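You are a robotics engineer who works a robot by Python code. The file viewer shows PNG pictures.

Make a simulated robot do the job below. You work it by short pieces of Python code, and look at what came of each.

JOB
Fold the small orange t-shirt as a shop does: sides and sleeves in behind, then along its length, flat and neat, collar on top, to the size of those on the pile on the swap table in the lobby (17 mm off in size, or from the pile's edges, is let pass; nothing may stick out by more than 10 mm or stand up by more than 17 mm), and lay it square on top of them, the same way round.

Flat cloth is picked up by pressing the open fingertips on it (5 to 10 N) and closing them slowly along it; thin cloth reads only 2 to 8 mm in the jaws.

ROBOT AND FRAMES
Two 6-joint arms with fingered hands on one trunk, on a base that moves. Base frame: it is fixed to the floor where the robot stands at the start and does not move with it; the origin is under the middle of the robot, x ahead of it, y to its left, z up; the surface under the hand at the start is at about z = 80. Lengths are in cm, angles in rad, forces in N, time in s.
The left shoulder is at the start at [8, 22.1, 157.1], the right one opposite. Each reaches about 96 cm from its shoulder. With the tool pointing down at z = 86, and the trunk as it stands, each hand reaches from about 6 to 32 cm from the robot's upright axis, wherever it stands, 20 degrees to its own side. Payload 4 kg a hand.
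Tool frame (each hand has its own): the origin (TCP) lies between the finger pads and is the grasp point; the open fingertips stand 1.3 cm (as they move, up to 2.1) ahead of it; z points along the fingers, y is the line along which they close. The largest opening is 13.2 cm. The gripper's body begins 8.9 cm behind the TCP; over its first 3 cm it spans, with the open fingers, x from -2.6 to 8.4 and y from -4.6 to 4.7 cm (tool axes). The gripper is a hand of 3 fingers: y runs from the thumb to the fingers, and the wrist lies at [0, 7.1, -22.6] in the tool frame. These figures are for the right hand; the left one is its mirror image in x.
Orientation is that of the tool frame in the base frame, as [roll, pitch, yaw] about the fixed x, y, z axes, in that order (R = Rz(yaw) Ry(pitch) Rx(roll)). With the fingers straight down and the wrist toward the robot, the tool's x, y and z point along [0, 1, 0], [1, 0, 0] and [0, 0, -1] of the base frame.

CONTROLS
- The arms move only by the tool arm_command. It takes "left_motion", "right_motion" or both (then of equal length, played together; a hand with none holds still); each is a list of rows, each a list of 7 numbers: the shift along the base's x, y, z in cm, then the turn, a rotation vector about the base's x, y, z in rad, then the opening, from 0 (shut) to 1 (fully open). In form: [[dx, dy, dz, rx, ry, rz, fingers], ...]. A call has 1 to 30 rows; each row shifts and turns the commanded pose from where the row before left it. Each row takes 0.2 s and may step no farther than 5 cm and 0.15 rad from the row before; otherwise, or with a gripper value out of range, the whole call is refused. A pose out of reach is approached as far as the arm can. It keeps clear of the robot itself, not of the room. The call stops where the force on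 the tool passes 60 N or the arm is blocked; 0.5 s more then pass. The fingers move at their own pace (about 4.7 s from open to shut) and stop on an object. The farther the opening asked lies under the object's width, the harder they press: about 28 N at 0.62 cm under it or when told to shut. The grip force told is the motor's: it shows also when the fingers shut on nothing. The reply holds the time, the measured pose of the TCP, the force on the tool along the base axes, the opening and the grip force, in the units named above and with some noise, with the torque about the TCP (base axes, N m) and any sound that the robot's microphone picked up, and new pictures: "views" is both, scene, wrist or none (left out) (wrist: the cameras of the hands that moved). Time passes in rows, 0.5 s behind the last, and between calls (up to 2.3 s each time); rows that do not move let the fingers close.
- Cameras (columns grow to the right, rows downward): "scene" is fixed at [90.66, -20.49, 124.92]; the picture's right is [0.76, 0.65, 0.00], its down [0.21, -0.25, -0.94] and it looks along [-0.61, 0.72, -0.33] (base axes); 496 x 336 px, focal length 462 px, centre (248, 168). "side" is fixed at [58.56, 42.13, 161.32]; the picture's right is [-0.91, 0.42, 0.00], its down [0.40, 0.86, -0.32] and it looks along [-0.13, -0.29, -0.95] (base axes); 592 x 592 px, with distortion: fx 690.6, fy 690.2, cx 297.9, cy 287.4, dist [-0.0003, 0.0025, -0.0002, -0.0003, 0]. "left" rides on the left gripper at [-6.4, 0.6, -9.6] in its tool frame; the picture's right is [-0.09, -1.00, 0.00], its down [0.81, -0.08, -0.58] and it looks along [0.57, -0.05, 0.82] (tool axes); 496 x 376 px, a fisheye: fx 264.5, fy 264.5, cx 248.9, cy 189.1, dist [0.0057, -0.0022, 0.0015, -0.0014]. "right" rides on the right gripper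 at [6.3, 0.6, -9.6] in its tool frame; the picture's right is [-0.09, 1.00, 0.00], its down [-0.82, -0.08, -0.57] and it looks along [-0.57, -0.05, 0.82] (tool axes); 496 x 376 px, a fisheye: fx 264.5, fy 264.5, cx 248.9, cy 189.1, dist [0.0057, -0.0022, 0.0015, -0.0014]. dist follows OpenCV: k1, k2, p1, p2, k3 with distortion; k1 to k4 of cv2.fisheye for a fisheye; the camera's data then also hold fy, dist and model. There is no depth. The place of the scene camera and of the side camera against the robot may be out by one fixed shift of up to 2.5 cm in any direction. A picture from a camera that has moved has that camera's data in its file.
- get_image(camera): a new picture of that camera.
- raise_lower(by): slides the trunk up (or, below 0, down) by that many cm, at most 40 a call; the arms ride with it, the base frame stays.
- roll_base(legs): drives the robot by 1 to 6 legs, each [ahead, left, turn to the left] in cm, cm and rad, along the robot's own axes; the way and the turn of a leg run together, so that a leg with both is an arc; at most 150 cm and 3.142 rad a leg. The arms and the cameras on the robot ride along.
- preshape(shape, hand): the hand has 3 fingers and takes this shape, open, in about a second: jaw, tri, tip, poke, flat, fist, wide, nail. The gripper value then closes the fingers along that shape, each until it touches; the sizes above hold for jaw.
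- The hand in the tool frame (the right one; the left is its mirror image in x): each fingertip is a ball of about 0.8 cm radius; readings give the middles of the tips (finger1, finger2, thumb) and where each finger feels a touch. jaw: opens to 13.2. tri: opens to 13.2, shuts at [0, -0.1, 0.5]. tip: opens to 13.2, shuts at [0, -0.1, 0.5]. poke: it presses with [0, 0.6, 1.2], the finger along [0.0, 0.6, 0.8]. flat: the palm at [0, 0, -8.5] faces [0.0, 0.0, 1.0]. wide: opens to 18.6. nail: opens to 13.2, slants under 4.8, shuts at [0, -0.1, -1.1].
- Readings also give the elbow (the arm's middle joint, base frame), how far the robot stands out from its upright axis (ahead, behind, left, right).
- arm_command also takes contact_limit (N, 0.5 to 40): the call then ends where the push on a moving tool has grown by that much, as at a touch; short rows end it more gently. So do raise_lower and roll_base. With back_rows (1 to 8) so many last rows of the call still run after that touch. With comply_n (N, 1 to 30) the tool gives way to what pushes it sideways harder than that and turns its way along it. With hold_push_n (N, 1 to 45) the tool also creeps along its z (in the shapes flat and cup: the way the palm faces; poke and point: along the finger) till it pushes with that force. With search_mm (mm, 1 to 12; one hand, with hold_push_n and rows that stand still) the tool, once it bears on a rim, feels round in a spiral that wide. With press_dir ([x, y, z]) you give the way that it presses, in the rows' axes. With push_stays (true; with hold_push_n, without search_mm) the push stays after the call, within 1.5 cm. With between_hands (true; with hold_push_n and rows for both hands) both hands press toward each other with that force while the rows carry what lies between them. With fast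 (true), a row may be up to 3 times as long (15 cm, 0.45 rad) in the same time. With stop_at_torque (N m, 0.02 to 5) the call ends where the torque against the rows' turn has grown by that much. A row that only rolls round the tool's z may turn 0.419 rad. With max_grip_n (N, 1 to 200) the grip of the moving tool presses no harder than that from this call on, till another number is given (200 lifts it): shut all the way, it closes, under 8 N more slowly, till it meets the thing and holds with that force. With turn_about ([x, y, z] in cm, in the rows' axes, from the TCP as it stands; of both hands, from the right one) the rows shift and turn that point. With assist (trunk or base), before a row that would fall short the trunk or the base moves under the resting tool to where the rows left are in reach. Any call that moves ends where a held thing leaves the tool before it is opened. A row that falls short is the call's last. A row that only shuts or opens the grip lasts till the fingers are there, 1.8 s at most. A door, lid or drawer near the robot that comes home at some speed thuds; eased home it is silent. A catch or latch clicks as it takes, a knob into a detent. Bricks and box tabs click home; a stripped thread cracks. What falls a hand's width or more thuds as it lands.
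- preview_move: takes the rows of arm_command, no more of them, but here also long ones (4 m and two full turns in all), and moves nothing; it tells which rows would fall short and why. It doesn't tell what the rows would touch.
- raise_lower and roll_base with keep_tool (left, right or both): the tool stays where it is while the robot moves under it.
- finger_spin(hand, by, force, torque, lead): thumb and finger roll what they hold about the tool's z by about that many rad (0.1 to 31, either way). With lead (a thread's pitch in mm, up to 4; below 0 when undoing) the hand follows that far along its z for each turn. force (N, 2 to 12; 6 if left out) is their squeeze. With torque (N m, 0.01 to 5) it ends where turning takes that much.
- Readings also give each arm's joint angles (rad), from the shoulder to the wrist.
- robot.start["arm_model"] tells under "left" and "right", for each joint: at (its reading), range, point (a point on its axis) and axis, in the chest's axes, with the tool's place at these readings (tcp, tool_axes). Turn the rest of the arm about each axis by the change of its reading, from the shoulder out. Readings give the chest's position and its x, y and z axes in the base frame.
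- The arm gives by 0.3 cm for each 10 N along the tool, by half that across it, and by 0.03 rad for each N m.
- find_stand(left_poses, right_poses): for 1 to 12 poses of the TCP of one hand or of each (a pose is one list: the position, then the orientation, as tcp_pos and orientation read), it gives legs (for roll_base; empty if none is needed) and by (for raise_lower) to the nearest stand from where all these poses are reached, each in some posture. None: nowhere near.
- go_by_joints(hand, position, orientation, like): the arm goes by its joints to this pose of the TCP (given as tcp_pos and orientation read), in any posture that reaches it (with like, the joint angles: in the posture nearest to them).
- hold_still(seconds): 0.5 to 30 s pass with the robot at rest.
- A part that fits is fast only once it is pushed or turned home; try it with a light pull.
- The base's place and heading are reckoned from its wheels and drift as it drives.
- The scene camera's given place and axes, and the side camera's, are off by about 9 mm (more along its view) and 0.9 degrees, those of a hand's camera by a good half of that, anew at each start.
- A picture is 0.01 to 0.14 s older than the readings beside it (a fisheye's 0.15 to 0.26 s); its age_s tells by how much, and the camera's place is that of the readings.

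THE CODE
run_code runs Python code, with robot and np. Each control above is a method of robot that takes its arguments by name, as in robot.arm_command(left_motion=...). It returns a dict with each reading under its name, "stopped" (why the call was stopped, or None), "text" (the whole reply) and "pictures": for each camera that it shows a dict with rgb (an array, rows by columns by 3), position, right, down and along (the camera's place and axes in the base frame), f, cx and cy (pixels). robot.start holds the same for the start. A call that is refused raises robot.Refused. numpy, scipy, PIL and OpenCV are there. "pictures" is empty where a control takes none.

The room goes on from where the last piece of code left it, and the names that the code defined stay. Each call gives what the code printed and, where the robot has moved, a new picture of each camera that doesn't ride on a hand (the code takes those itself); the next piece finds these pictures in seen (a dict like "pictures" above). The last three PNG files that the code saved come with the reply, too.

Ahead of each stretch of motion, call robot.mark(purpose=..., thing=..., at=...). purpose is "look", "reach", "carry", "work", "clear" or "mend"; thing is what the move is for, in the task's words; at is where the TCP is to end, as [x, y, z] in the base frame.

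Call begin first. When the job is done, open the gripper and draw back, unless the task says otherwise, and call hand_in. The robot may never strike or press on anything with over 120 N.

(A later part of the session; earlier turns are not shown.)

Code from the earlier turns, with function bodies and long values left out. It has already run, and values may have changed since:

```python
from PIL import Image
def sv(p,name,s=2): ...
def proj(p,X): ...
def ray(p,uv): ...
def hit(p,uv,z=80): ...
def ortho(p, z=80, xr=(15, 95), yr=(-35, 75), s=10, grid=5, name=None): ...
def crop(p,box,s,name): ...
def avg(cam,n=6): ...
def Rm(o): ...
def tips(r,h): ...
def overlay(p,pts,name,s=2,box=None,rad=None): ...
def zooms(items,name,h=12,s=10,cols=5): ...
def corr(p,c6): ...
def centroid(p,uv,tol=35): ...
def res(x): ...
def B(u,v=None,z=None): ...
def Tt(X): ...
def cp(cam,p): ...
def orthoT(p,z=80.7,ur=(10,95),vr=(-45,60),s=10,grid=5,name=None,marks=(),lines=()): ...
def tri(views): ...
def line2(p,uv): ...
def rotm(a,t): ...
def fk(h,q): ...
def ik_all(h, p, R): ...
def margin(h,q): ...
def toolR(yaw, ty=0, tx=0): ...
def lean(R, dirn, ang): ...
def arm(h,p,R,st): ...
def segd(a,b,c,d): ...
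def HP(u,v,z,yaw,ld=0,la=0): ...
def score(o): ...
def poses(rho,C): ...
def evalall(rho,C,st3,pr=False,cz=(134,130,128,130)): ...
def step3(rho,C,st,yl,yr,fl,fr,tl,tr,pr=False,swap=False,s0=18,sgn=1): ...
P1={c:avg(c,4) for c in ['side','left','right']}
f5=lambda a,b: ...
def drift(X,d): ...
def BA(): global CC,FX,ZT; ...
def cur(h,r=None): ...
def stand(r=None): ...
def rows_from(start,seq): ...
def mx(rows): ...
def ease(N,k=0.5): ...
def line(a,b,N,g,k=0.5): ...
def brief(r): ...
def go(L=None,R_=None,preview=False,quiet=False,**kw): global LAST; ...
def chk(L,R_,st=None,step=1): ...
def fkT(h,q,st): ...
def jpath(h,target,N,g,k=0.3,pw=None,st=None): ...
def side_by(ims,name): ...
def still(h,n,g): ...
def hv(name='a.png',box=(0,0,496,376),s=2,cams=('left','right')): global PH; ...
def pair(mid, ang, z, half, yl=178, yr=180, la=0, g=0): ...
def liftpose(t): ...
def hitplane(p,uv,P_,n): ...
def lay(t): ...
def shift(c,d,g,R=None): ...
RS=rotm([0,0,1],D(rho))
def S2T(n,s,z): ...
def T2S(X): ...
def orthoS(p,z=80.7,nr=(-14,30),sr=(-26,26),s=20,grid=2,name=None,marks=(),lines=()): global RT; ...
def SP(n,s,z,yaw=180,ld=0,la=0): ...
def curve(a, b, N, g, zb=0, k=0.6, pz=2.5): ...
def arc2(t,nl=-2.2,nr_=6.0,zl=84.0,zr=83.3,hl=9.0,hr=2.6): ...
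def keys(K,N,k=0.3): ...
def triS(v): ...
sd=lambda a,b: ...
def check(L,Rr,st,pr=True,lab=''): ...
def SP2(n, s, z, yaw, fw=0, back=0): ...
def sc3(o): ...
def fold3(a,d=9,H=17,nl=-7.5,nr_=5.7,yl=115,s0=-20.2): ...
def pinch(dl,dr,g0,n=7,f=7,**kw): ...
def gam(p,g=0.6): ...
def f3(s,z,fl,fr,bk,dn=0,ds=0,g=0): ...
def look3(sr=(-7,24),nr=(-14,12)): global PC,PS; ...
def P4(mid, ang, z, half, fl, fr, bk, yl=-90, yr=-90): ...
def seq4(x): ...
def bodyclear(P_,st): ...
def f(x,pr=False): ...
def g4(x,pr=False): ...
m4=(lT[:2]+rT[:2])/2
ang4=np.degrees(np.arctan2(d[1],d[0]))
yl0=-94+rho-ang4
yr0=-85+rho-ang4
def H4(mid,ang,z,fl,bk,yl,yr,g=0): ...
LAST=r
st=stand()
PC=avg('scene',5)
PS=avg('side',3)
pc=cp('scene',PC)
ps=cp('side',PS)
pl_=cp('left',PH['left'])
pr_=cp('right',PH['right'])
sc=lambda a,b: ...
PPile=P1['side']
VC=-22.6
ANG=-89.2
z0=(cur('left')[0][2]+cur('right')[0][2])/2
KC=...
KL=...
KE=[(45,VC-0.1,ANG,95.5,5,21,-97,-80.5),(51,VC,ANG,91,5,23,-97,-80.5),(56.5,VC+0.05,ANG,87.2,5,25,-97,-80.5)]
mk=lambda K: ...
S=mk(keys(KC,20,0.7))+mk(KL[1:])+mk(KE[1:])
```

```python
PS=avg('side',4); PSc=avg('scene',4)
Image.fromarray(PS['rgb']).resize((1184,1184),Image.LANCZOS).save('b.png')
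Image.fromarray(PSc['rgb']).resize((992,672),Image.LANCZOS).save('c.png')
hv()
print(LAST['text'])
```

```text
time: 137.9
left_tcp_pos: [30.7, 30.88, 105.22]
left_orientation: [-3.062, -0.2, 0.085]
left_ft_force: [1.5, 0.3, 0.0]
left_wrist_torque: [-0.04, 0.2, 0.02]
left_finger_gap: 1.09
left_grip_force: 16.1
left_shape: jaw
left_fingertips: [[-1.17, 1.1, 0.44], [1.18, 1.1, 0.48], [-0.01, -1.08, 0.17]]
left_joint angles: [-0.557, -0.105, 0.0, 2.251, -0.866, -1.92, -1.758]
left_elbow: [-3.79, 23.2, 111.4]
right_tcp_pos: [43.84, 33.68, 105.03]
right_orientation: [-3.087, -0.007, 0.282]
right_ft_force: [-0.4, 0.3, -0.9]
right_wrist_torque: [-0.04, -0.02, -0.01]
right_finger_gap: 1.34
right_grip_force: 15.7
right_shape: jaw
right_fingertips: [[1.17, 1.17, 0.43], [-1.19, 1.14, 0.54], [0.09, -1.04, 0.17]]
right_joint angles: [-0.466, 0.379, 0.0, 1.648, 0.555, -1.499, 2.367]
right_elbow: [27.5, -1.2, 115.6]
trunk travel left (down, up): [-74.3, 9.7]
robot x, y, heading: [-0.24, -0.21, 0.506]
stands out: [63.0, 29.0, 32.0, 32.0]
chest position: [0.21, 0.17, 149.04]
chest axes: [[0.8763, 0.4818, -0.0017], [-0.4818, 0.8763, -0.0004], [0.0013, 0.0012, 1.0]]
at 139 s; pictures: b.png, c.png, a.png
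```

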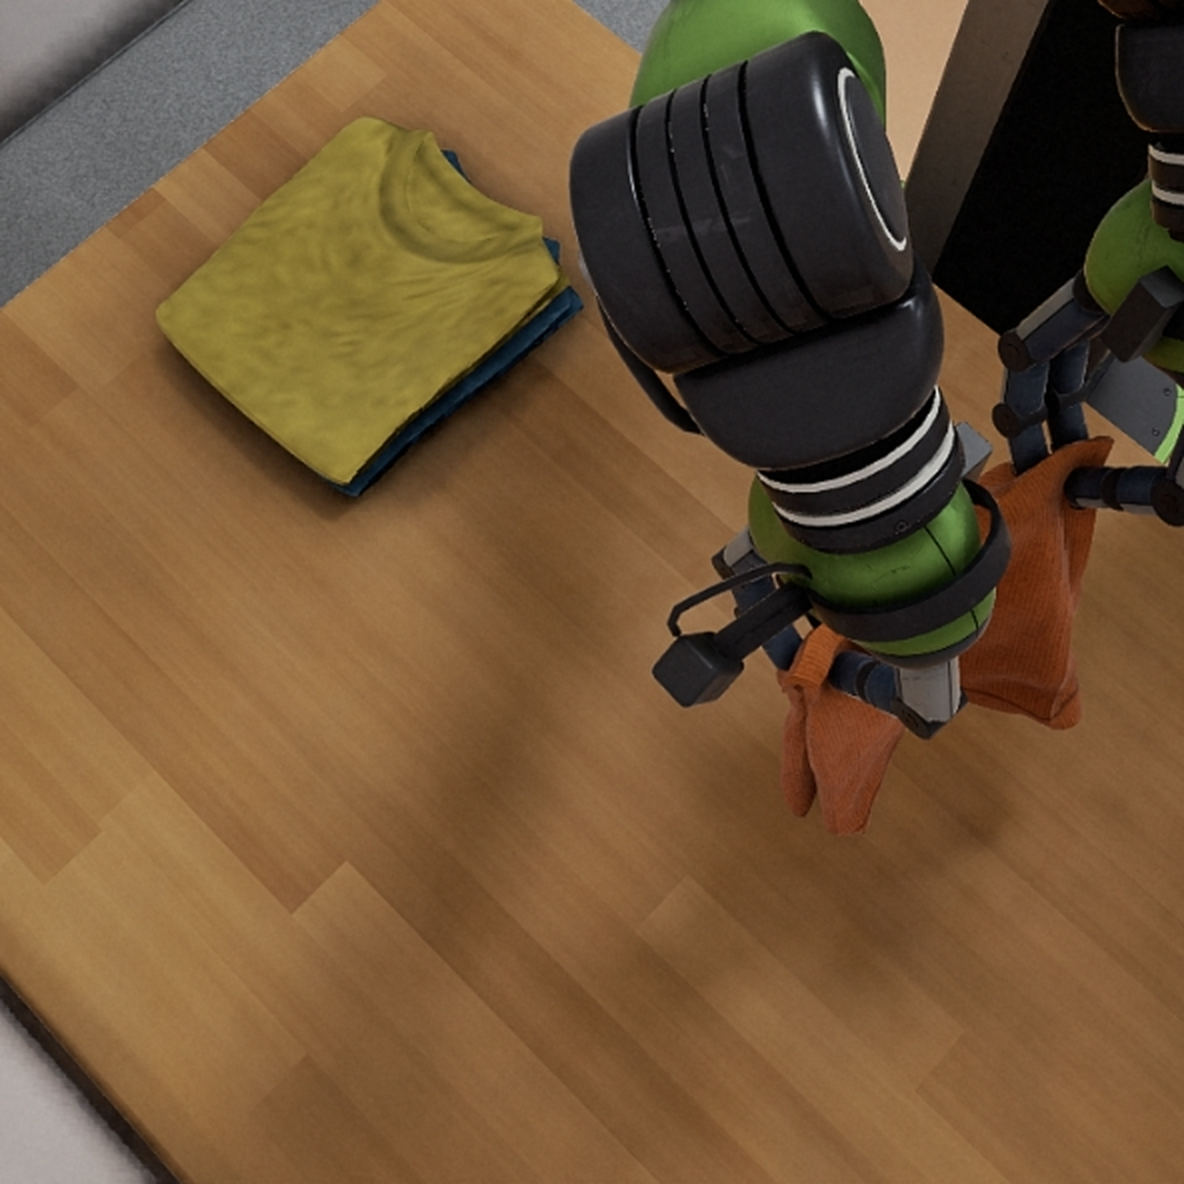

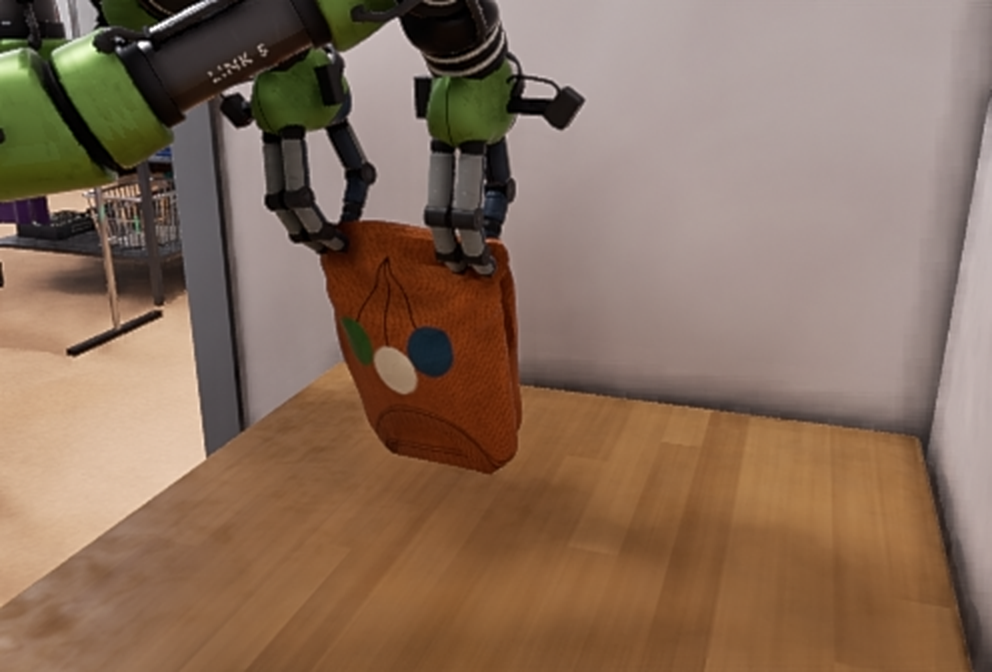

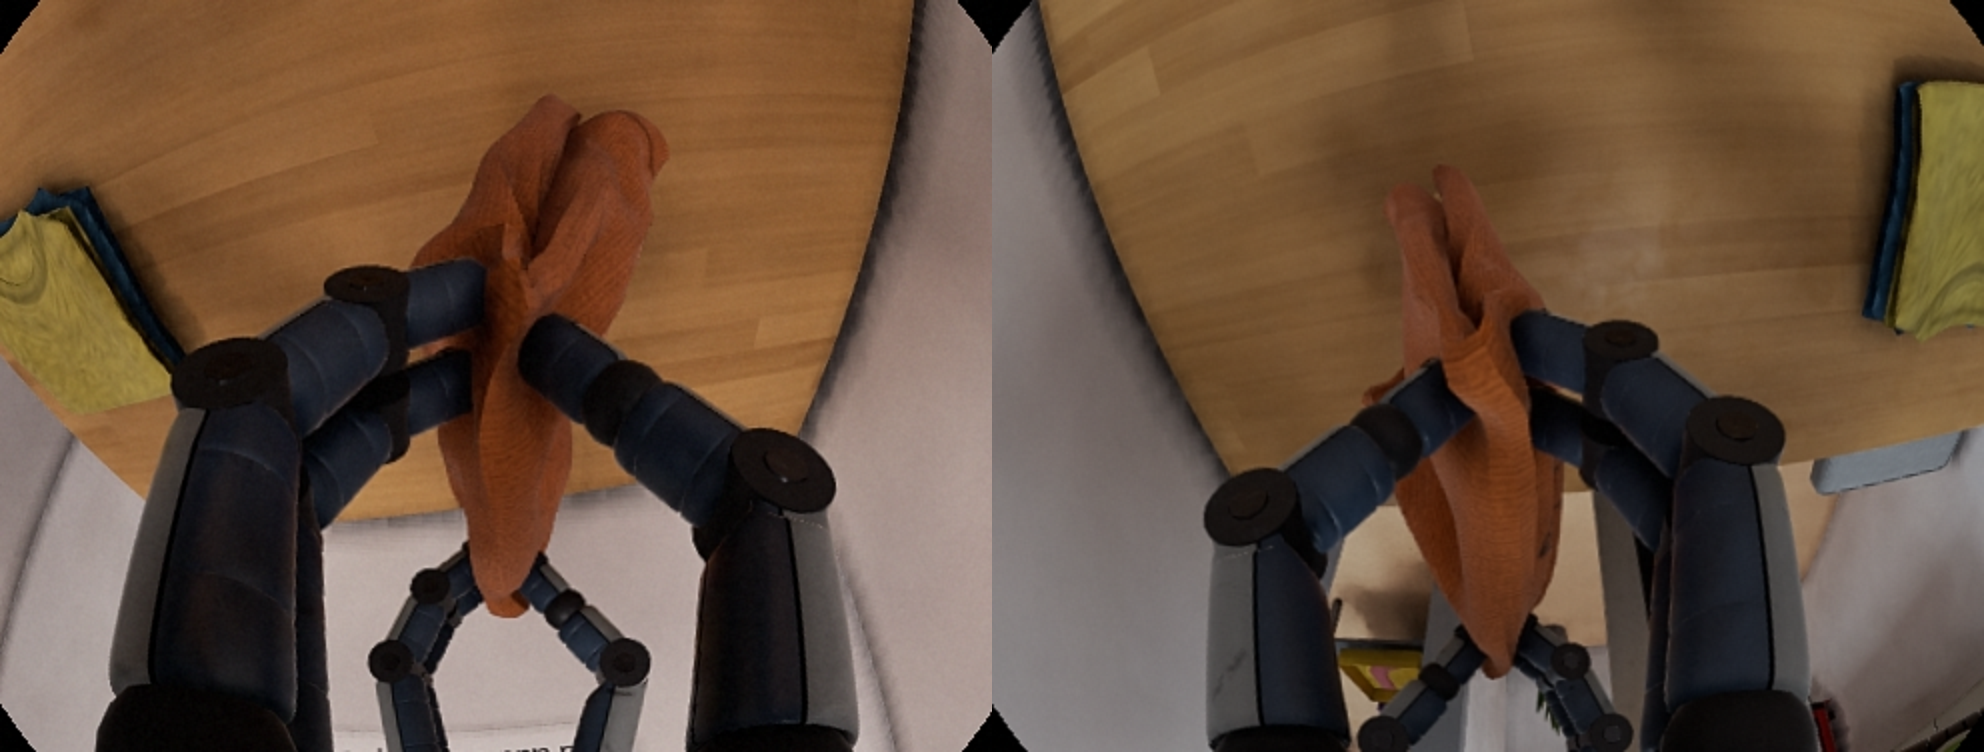

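```python
st=stand(); print(np.round(st,3))
KK=[KC[-1]]+KL[1:]+KE[1:]+[(58,-22.55,-89.2,86.0,5,25,-97,-80.5),(58,-22.55,-89.2,85.5,5,10,-97,-80.5),(62,-22.55,-89.2,86.0,5,0,-97,-80.5),(62,-22.55,-89.2,96.0,5,0,-97,-80.5)]
for cz in [149,145,141,138,135]:
    s2=(st[0],st[1],st[2],cz); print('chest',cz)
    for k in KK:
        P=mk([k])[0]; o=check(P[0][:2],P[1][:2],s2,False)
        print('  ',np.round(k[:6],1),None if o is None else np.round(o,2), None if o is None else round(bodyclear([P[0][:2],P[1][:2]],s2),1))
```

```text
[-8.0000e-02  3.8000e-02  1.3100e-01  1.4904e+02]
chest 149
   [ 32.3 -22.8 -89.2 103.2   8.   20. ] [  0.32   0.16 -21.77 -38.67   4.68  21.1   25.22] 3.2
   [ 34.5 -22.8 -89.2 100.    7.   20. ] [  0.41   0.26 -18.78 -35.     4.44  21.1   25.1 ] 3.9
   [ 39.  -22.8 -89.2  98.8   6.   20. ] [  0.48   0.27 -15.31 -31.05   4.21  21.1   24.75] 5.9
   [ 45.  -22.7 -89.2  95.5   5.   21. ] [  0.53   0.24  -9.42 -24.2    3.97  21.1   22.66] 8.7
   [ 51.  -22.6 -89.2  91.    5.   23. ] [  0.47   0.23  -2.6  -16.19   3.97  21.1   17.98] 13.6
   [ 56.5 -22.6 -89.2  87.2   5.   25. ] None None
   [ 58.  -22.6 -89.2  86.    5.   25. ] None None
   [ 58.  -22.6 -89.2  85.5   5.   10. ] None None
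   [ 62.  -22.6 -89.2  86.    5.    0. ] None None
   [ 62.  -22.6 -89.2  96.    5.    0. ] [  0.53   0.27  -3.26 -17.27   3.97  21.1   24.05] 14.4
chest 145
   [ 32.3 -22.8 -89.2 103.2   8.   20. ] [ 2.100e-01  2.000e-02 -2.343e+01 -4.119e+01  4.680e+00  2.110e+01
  2.090e+01] 4.2
   [ 34.5 -22.8 -89.2 100.    7.   20. ] [  0.31   0.13 -20.58 -37.62   4.44  21.1   20.88] 4.6
   [ 39.  -22.8 -89.2  98.8   6.   20. ] [  0.38   0.17 -17.09 -33.53   4.21  21.1   20.73] 6.1
   [ 45.  -22.7 -89.2  95.5   5.   21. ] [  0.52   0.22 -11.24 -26.6    3.97  21.1   21.05] 8.8
   [ 51.  -22.6 -89.2  91.    5.   23. ] [  0.46   0.21  -4.51 -18.57   3.97  21.1   17.98] 13.0
   [ 56.5 -22.6 -89.2  87.2   5.   25. ] None None
   [ 58.  -22.6 -89.2  86.    5.   25. ] None None
   [ 58.  -22.6 -89.2  85.5   5.   10. ] [  0.44   0.27  -0.61 -13.95   3.97  21.1   13.34] 15.9
   [ 62.  -22.6 -89.2  86.    5.    0. ] [  0.38   0.32  -0.39 -13.72   3.97  21.1   14.05] 16.2
   [ 62.  -22.6 -89.2  96.    5.    0. ] [  0.48   0.24  -4.95 -19.39   3.97  21.1   22.83] 14.1
chest 141
   [ 32.3 -22.8 -89.2 103.2   8.   20. ] [  0.11  -0.13 -24.81 -43.36   4.68  21.1   16.73] 4.4
   [ 34.5 -22.8 -89.2 100.    7.   20. ] [ 2.000e-01 -1.000e-02 -2.214e+01 -3.995e+01  4.440e+00  2.110e+01
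  1.674e+01] 4.9
   [ 39.  -22.8 -89.2  98.8   6.   20. ] [  0.27   0.04 -18.62 -35.73   4.21  21.1   16.81] 6.5
   [ 45.  -22.7 -89.2  95.5   5.   21. ] [  0.42   0.16 -12.84 -28.75   3.97  21.1   17.29] 9.2
   [ 51.  -22.6 -89.2  91.    5.   23. ] [  0.46   0.19  -6.23 -20.74   3.97  21.1   17.98] 12.9
   [ 56.5 -22.6 -89.2  87.2   5.   25. ] None None
   [ 58.  -22.6 -89.2  86.    5.   25. ] None None
   [ 58.  -22.6 -89.2  85.5   5.   10. ] [  0.5    0.24  -2.55 -16.34   3.97  21.1   13.34] 14.6
   [ 62.  -22.6 -89.2  86.    5.    0. ] [  0.57   0.28  -2.35 -16.14   3.97  21.1   14.05] 14.7
   [ 62.  -22.6 -89.2  96.    5.    0. ] [  0.45   0.21  -6.43 -21.28   3.97  21.1   19.26] 14.2
chest 138
   [ 32.3 -22.8 -89.2 103.2   8.   20. ] [ 3.000e-02 -2.500e-01 -2.565e+01 -4.472e+01  4.680e+00  2.110e+01
  1.383e+01] 4.7
   [ 34.5 -22.8 -89.2 100.    7.   20. ] [  0.13  -0.12 -23.12 -41.48   4.44  21.1   13.76] 5.1
   [ 39.  -22.8 -89.2  98.8   6.   20. ] [  0.2   -0.05 -19.61 -37.17   4.21  21.1   14.01] 6.9
   [ 45.  -22.7 -89.2  95.5   5.   21. ] [  0.35   0.07 -13.9  -30.19   3.97  21.1   14.58] 9.5
   [ 51.  -22.6 -89.2  91.    5.   23. ] [  0.45   0.18  -7.38 -22.22   3.97  21.1   15.63] 13.1
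   [ 56.5 -22.6 -89.2  87.2   5.   25. ] [  0.4    0.18  -1.14 -14.94   3.97  21.1   13.99] 18.2
   [ 58.  -22.6 -89.2  86.    5.   25. ] None None
   [ 58.  -22.6 -89.2  85.5   5.   10. ] [  0.47   0.22  -3.89 -18.01   3.97  21.1   13.34] 14.2
   [ 62.  -22.6 -89.2  86.    5.    0. ] [  0.52   0.26  -3.7  -17.82   3.97  21.1   14.05] 14.3
   [ 62.  -22.6 -89.2  96.    5.    0. ] [  0.42   0.19  -7.4  -22.53   3.97  21.1   16.72] 14.5
chest 135
   [ 32.3 -22.8 -89.2 103.2   8.   20. ] [ -0.05  -0.37 -26.31 -45.81   4.68  21.1   11.26] 5.1
   [ 34.5 -22.8 -89.2 100.    7.   20. ] [  0.05  -0.23 -23.94 -42.77   4.44  21.1   10.99] 5.6
   [ 39.  -22.8 -89.2  98.8   6.   20. ] [  0.13  -0.15 -20.43 -38.41   4.21  21.1   11.37] 7.4
   [ 45.  -22.7 -89.2  95.5   5.   21. ] [ 2.700e-01 -2.000e-02 -1.481e+01 -3.146e+01  3.970e+00  2.110e+01
  1.199e+01] 10.0
   [ 51.  -22.6 -89.2  91.    5.   23. ] [  0.45   0.14  -8.42 -23.57   3.97  21.1   13.02] 13.3
   [ 56.5 -22.6 -89.2  87.2   5.   25. ] [  0.4    0.16  -2.26 -16.31   3.97  21.1   13.99] 17.7
   [ 58.  -22.6 -89.2  86.    5.   25. ] [  0.39   0.17  -0.65 -14.46   3.97  21.1   12.79] 19.5
   [ 58.  -22.6 -89.2  85.5   5.   10. ] [  0.45   0.21  -5.13 -19.56   3.97  21.1   12.86] 14.1
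   [ 62.  -22.6 -89.2  86.    5.    0. ] [  0.48   0.24  -4.95 -19.39   3.97  21.1   12.83] 14.1
   [ 62.  -22.6 -89.2  96.    5.    0. ] [  0.4    0.17  -8.25 -23.63   3.97  21.1   14.31] 14.8
at 139 s; pictures: none, as the robot has not moved
```

```python
S=mk(keys(KC,22,0.7)); L_=[s[0] for s in S]; R__=[s[1] for s in S]
chk(L_,R__)
r=go(L_,R__,preview=True)
print(mx(rows_from(cur('left'),L_)),mx(rows_from(cur('right'),R__)))
print(np.round(rows_from(cur('left'),L_)[:2],3),np.round(rows_from(cur('right'),R__)[:2],3))
```

```text
marg [0.1  0.16] ext [-21.8 -17.8] arms/wall/tab [ 3.7 20.8 24.8]
{'left_motion': (np.float64(2.65), np.float64(0.12)), 'right_motion': (np.float64(4.1), np.float64(0.113))}
every row is in reach
left fingertips at the last pose, as now bent (base frame): [[34.4, -2.6, 103.1], [35.1, -4.9, 103.4], [36.7, -3.2, 102.8]]
right fingertips at the last pose, as now bent (base frame): [[40.4, -17.5, 103.3], [39.2, -15.4, 103.3], [41.7, -15.2, 102.7]]
(np.float64(2.65), np.float64(0.12)) (np.float64(4.1), np.float64(0.113))
[[ 0.161 -0.714 -0.055 -0.009 -0.003 -0.024  0.   ]
 [ 0.115 -0.793  0.051 -0.012 -0.002 -0.026  0.   ]] [[ 1.660e-01 -9.230e-01  1.350e-01 -1.100e-02  1.000e-03 -1.300e-02
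   0.000e+00]
 [ 1.780e-01 -1.133e+00  5.100e-02 -1.200e-02 -2.000e-03 -2.300e-02
   0.000e+00]]
at 139 s; pictures: scene, side
```

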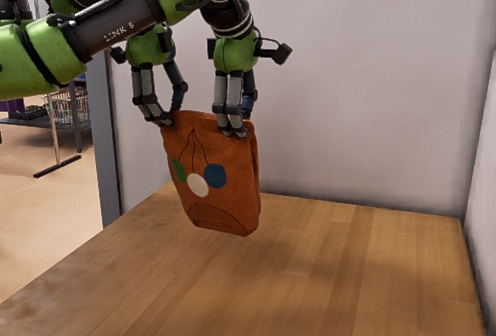

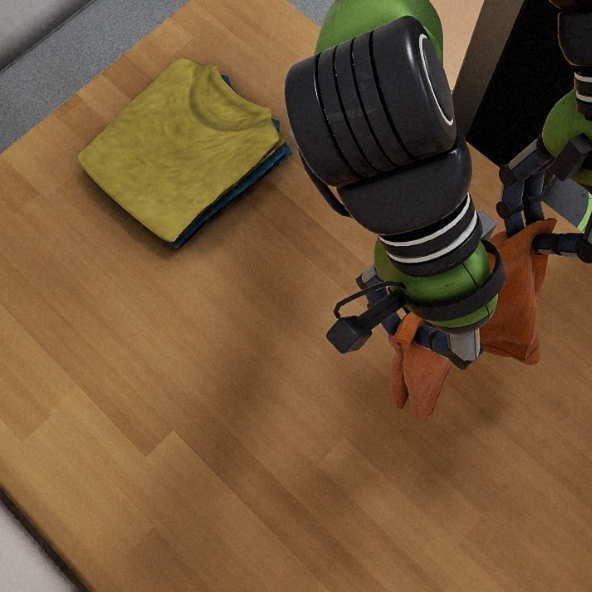

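```python
robot.mark(purpose='carry',thing='the folded orange t-shirt, to the pile',at=[float(x) for x in B(57,-22.6,86.5)])
r=go(L_,R__)
st=stand()
PS=avg('side',4); Image.fromarray(PS['rgb']).resize((1184,1184),Image.LANCZOS).save('b.png')
hv()
```

```text
t=144.3 stopped=None
 left: [ 32.2  -16.21 103.29] yaw 173 z [-0.34 -0.15 -0.93] F [-1.2 -0.6 -0.7] gap 1.01 grip 16.3 tips [[-1.17, 1.07, 0.5], [1.18, 1.1, 0.48], [0.04, -0.92, 0.2]]
 right: [ 32.43 -29.59 103.32] yaw -169 z [-0.34 -0.   -0.94] F [-0.6  1.  -0.2] gap 1.22 grip 16.0 tips [[1.19, 1.05, 0.41], [-1.19, 1.24, 0.44], [0.0, -1.08, 0.21]]
 chest z 149.04
 left joints allow a turn about the tool's z of: [0.698, -0.524]
 right joints allow a turn about the tool's z of: [0.349, -0.349]
at 145 s; pictures: scene, side, b.png, a.png
```

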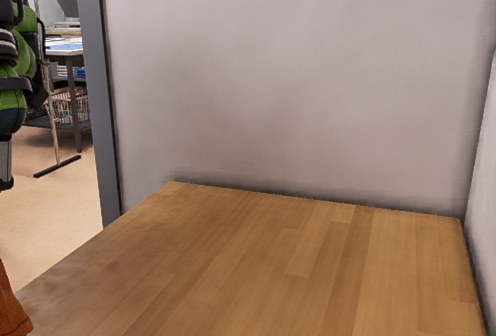

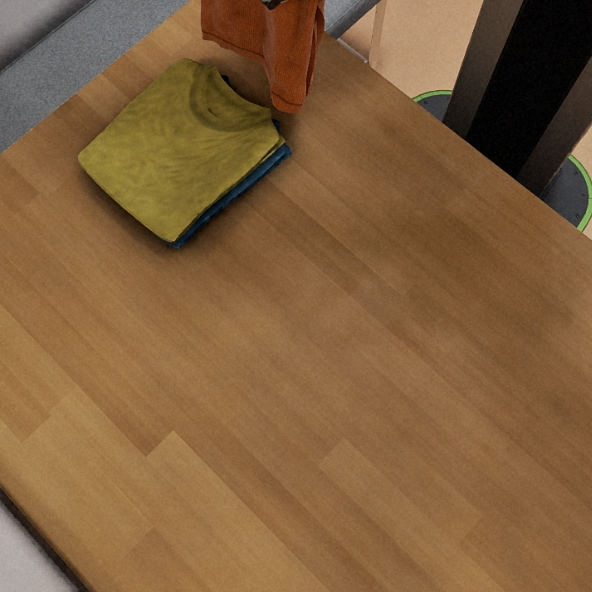

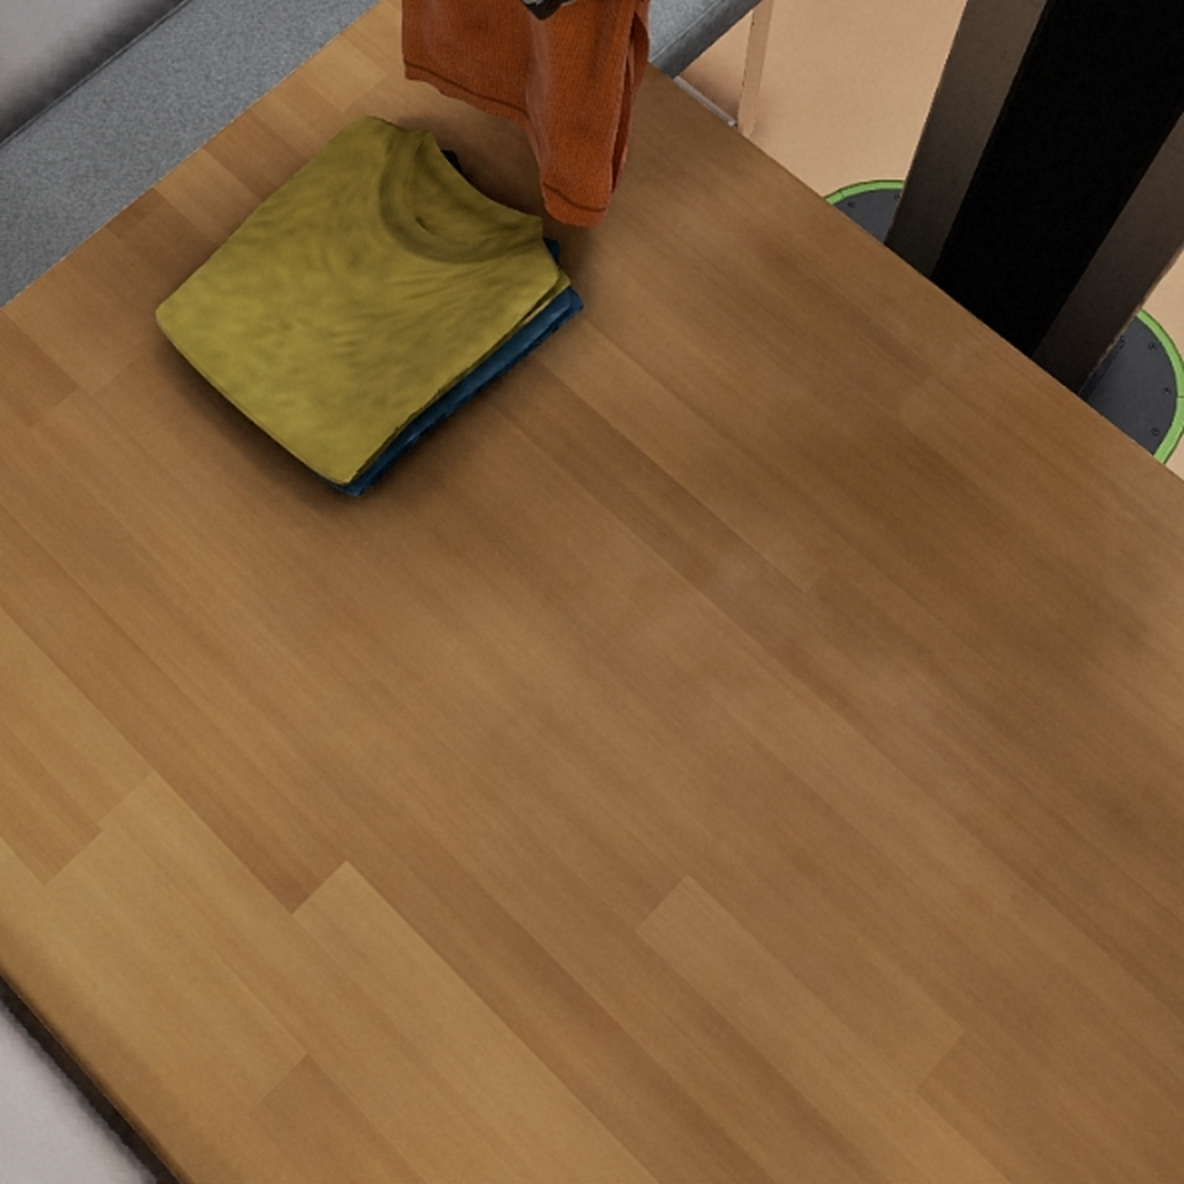

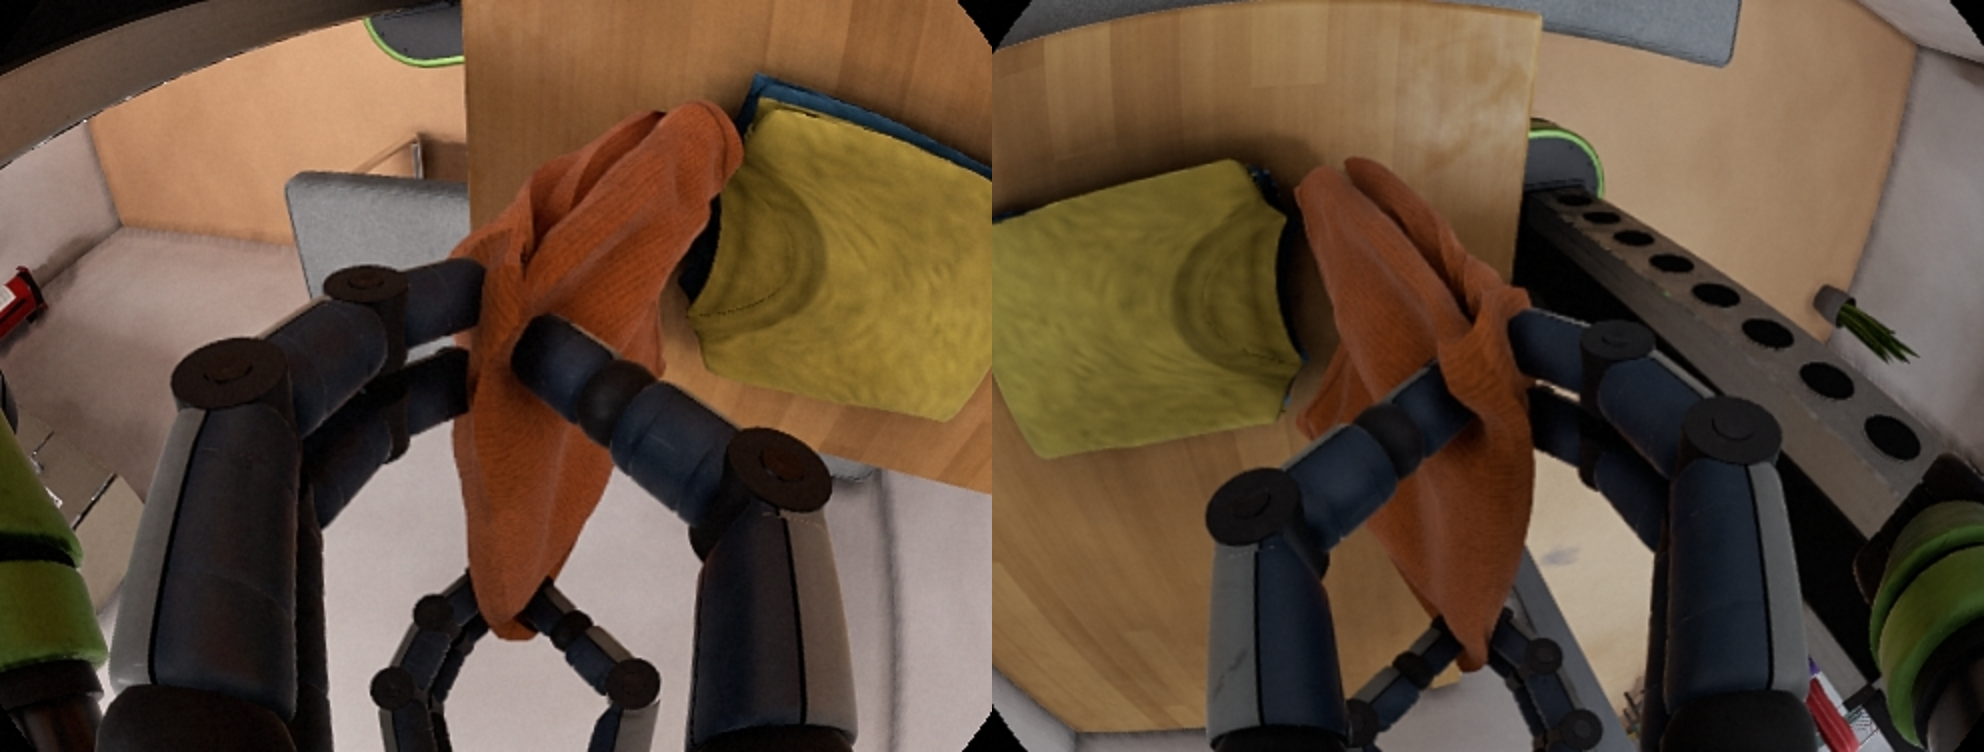

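```python
crop(PS,(180,0,350,140),7,'b.png')
side_by([crop(PH['left'],(220,20,420,220),5,'tmp.jpg'),crop(PH['right'],(110,50,310,250),5,'tmp.jpg')],'a.png')
```

```text
at 145 s; pictures: b.png, a.png
```

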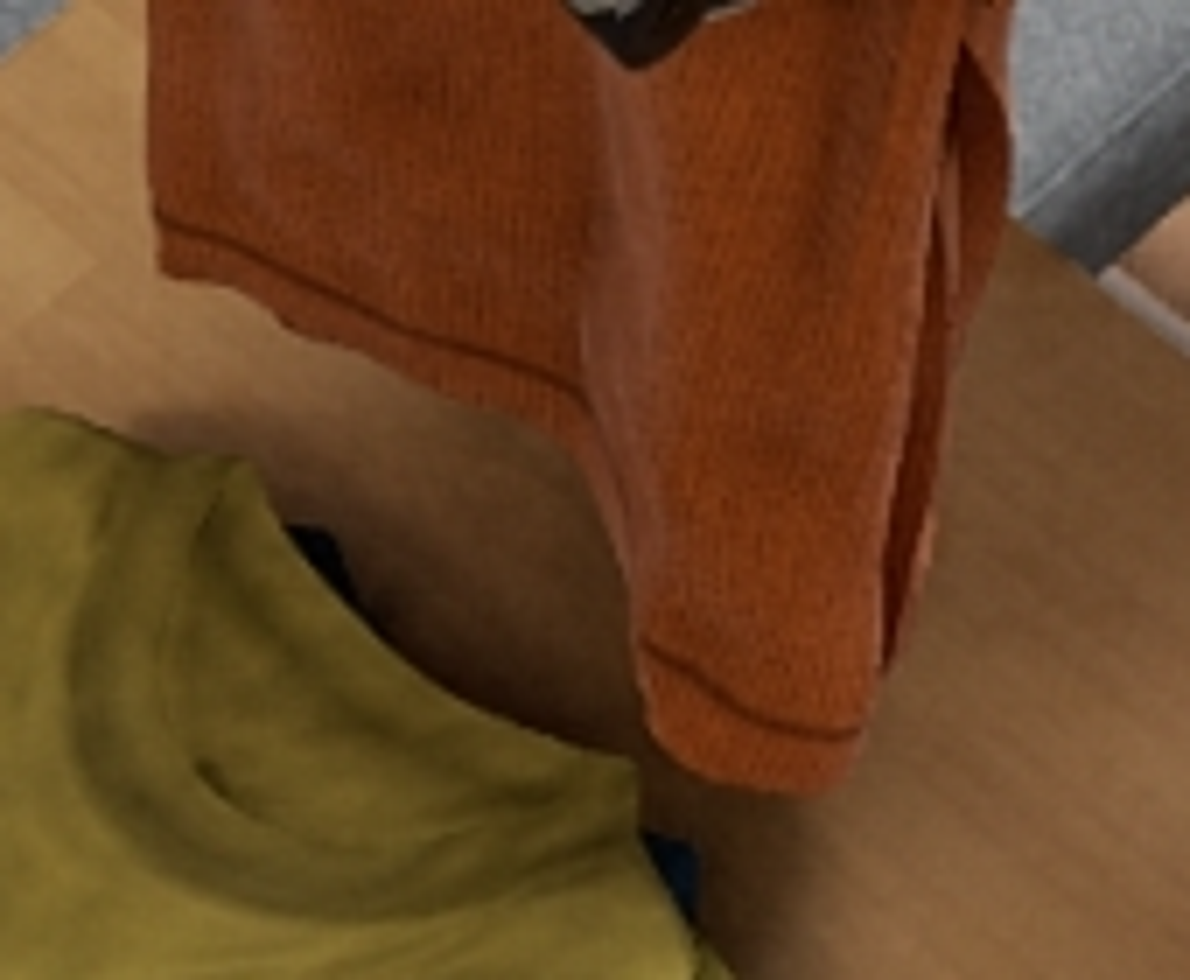

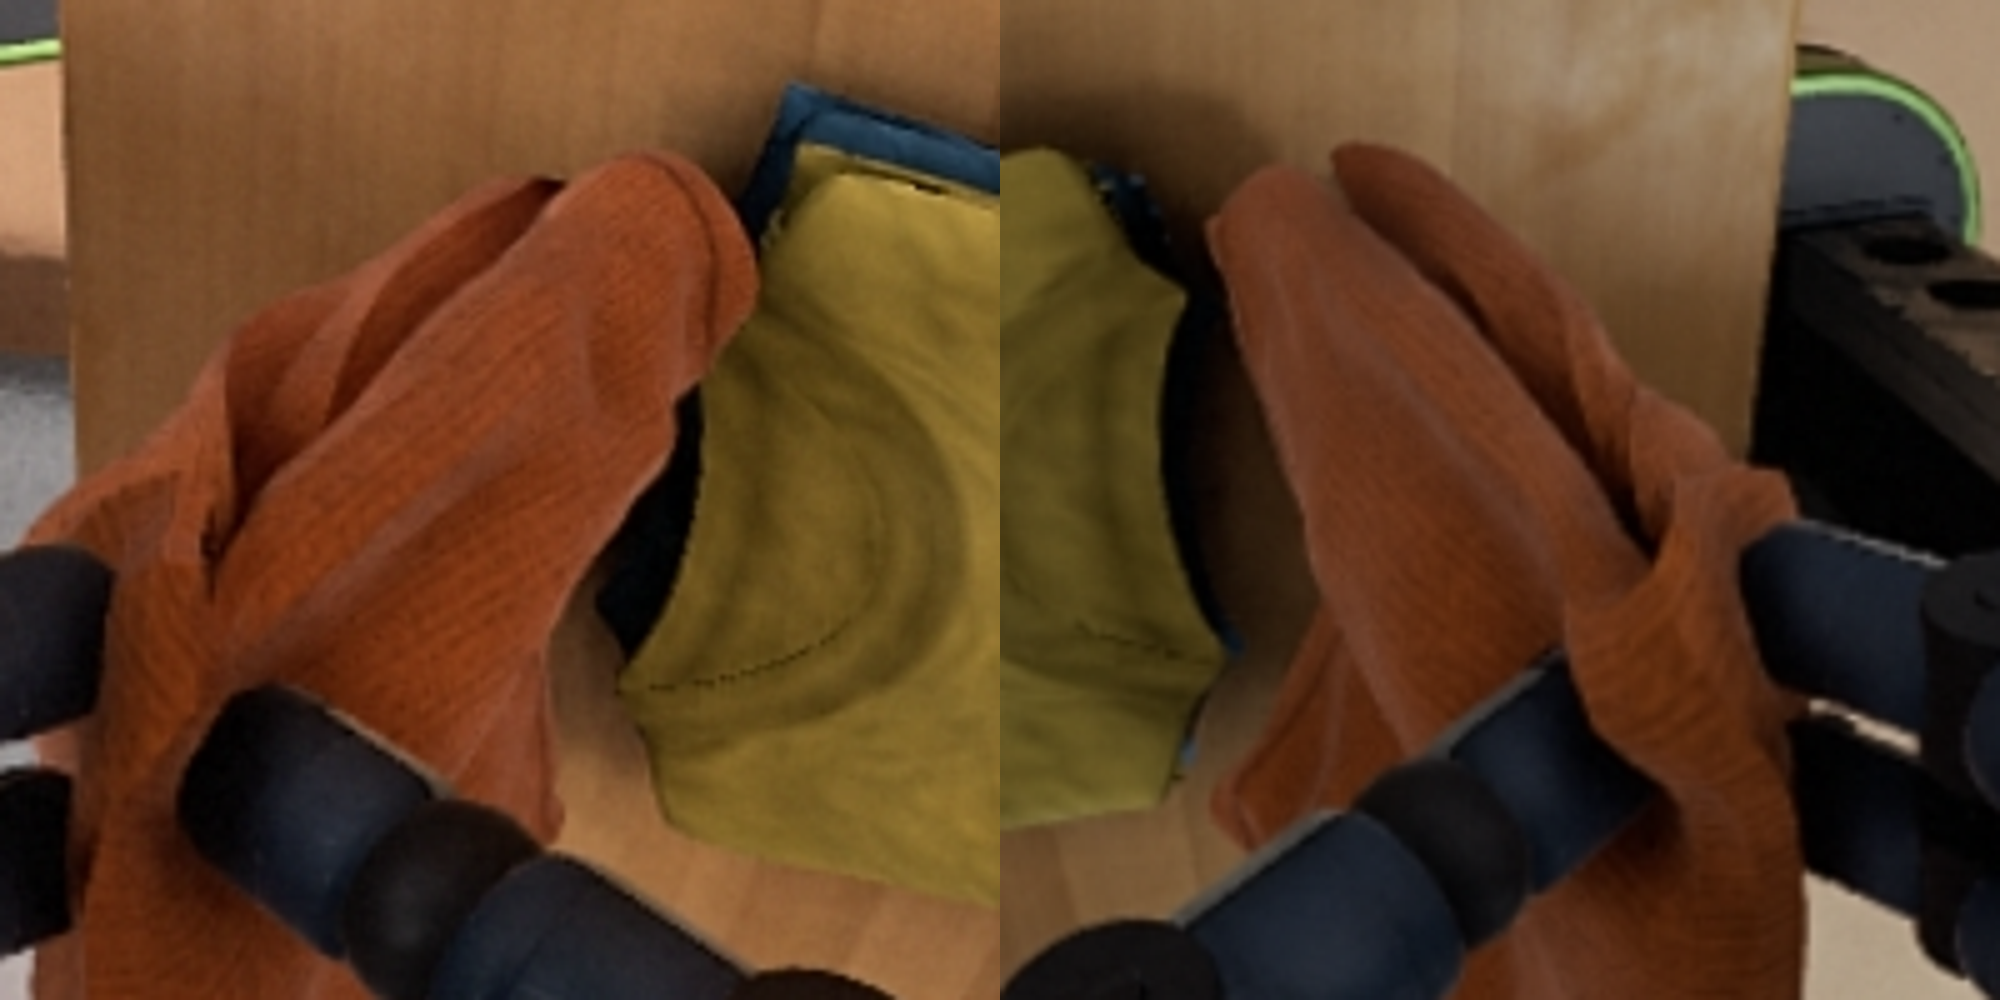

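```python
cs=cp('side',PS); cl=cp('left',PH['left']); cr=cp('right',PH['right'])
fs=lambda x,y:np.array([180+x/7-.5,y/7-.5]); fl_=lambda x,y:np.array([220+x/5-.5,20+y/5-.5]); fr_=lambda x,y:np.array([110+(x-1000)/5-.5,50+y/5-.5])
for nm,v in [('hem L out',[(cs,fs(850,765)),(cl,fl_(660,150))]),('hem L in',[(cs,fs(670,750)),(cl,fl_(755,290)),(cr,fr_(1212,805))]),('hem R',[(cs,fs(162,272)),(cl,fl_(562,815)),(cr,fr_(1208,225))]),
             ('pile tip L',[(cs,fs(635,762)),(cr,fr_(1228,655))]),('pile tip R',[(cs,fs(245,460)),(cl,fl_(618,688)),(cr,fr_(1187,297))]),
             ('collar corner L',[(cs,fs(888,670)),(cl,fl_(560,180))])]:
    X,e=tri(v); print(nm,Tt(X).round(1),e)
```

```text
hem L out [ 35.6 -14.2  85.6] [array([-1. , -0.4]), array([-0.4, -1.2])]
hem L in [ 37.7 -16.2  86.5] [array([ 0.3, -1.6]), array([-0.5, -1.7]), array([-1.7, -0.4])]
hem R [ 36.4 -30.4  85.9] [array([ 1.1, -2. ]), array([ 1.1, -1.1]), array([-1.5, -0.9])]
pile tip L [ 36.7 -18.2  82.8] [array([ 1. , -0.7]), array([-1.1, -0.4])]
pile tip R [ 37.  -28.1  83.2] [array([ 0.9, -2.3]), array([ 0.3, -1.6]), array([-2.3, -0.8])]
collar corner L [ 33.7 -15.   85.6] [array([-1.4, -0.6]), array([-0.6, -1.8])]
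at 145 s; pictures: none, as the robot has not moved
```

```python
KL=[(32.3,-22.85,-89.2,103.25,8,20,-97,-80.5),(32.4,-22.85,-89.2,100.4,7.5,20,-97,-80.5),(35,-22.85,-89.2,99.2,7,20,-97,-80.5),(40,-22.8,-89.2,98.3,6,20,-97,-80.5),(45,-22.75,-89.2,96.0,5,21,-97,-80.5),(49.5,-22.7,-89.2,92.6,5,22,-97,-80.5)]
S=mk(keys(KL,18,0.5)); L_=[s[0] for s in S]; R__=[s[1] for s in S]
chk(L_,R__)
r=go(L_,R__,preview=True)
if 'every row is in reach' in r['text']:
    r=go(L_,R__); st=stand()
    PS=avg('side',4); crop(PS,(30,0,350,280),4,'b.png'); hv()
```

```text
marg [0.33 0.18] ext [ -4.7 -18.6] arms/wall/tab [ 4.  21.3 19.7]
{'left_motion': (np.float64(1.97), np.float64(0.01)), 'right_motion': (np.float64(1.97), np.float64(0.007))}
every row is in reach
left fingertips at the last pose, as now bent (base frame): [[50.3, 3.8, 92.4], [51.0, 1.5, 92.7], [52.6, 3.2, 92.1]]
right fingertips at the last pose, as now bent (base frame): [[56.4, -11.0, 92.5], [55.1, -9.0, 92.7], [57.5, -8.9, 92.0]]
t=148.8 stopped=None
 left: [ 49.35 -15.95  92.6 ] yaw 173 z [-0.37 -0.09 -0.92] F [-1.2 -0.8 -0.1] gap 1.01 grip 15.9 tips [[-1.17, 1.07, 0.5], [1.18, 1.1, 0.48], [0.04, -0.92, 0.2]]
 right: [ 49.56 -29.36  92.55] yaw -169 z [-0.37 -0.01 -0.93] F [-1.1  0.8  0.3] gap 1.22 grip 15.7 tips [[1.19, 1.05, 0.41], [-1.19, 1.24, 0.44], [0.0, -1.08, 0.21]]
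 chest z 149.04
 left joints allow a turn about the tool's z of: [0.349, -0.873]
 right joints allow a turn about the tool's z of: [0.175, -1.047]
at 149 s; pictures: scene, side, b.png, a.png
```

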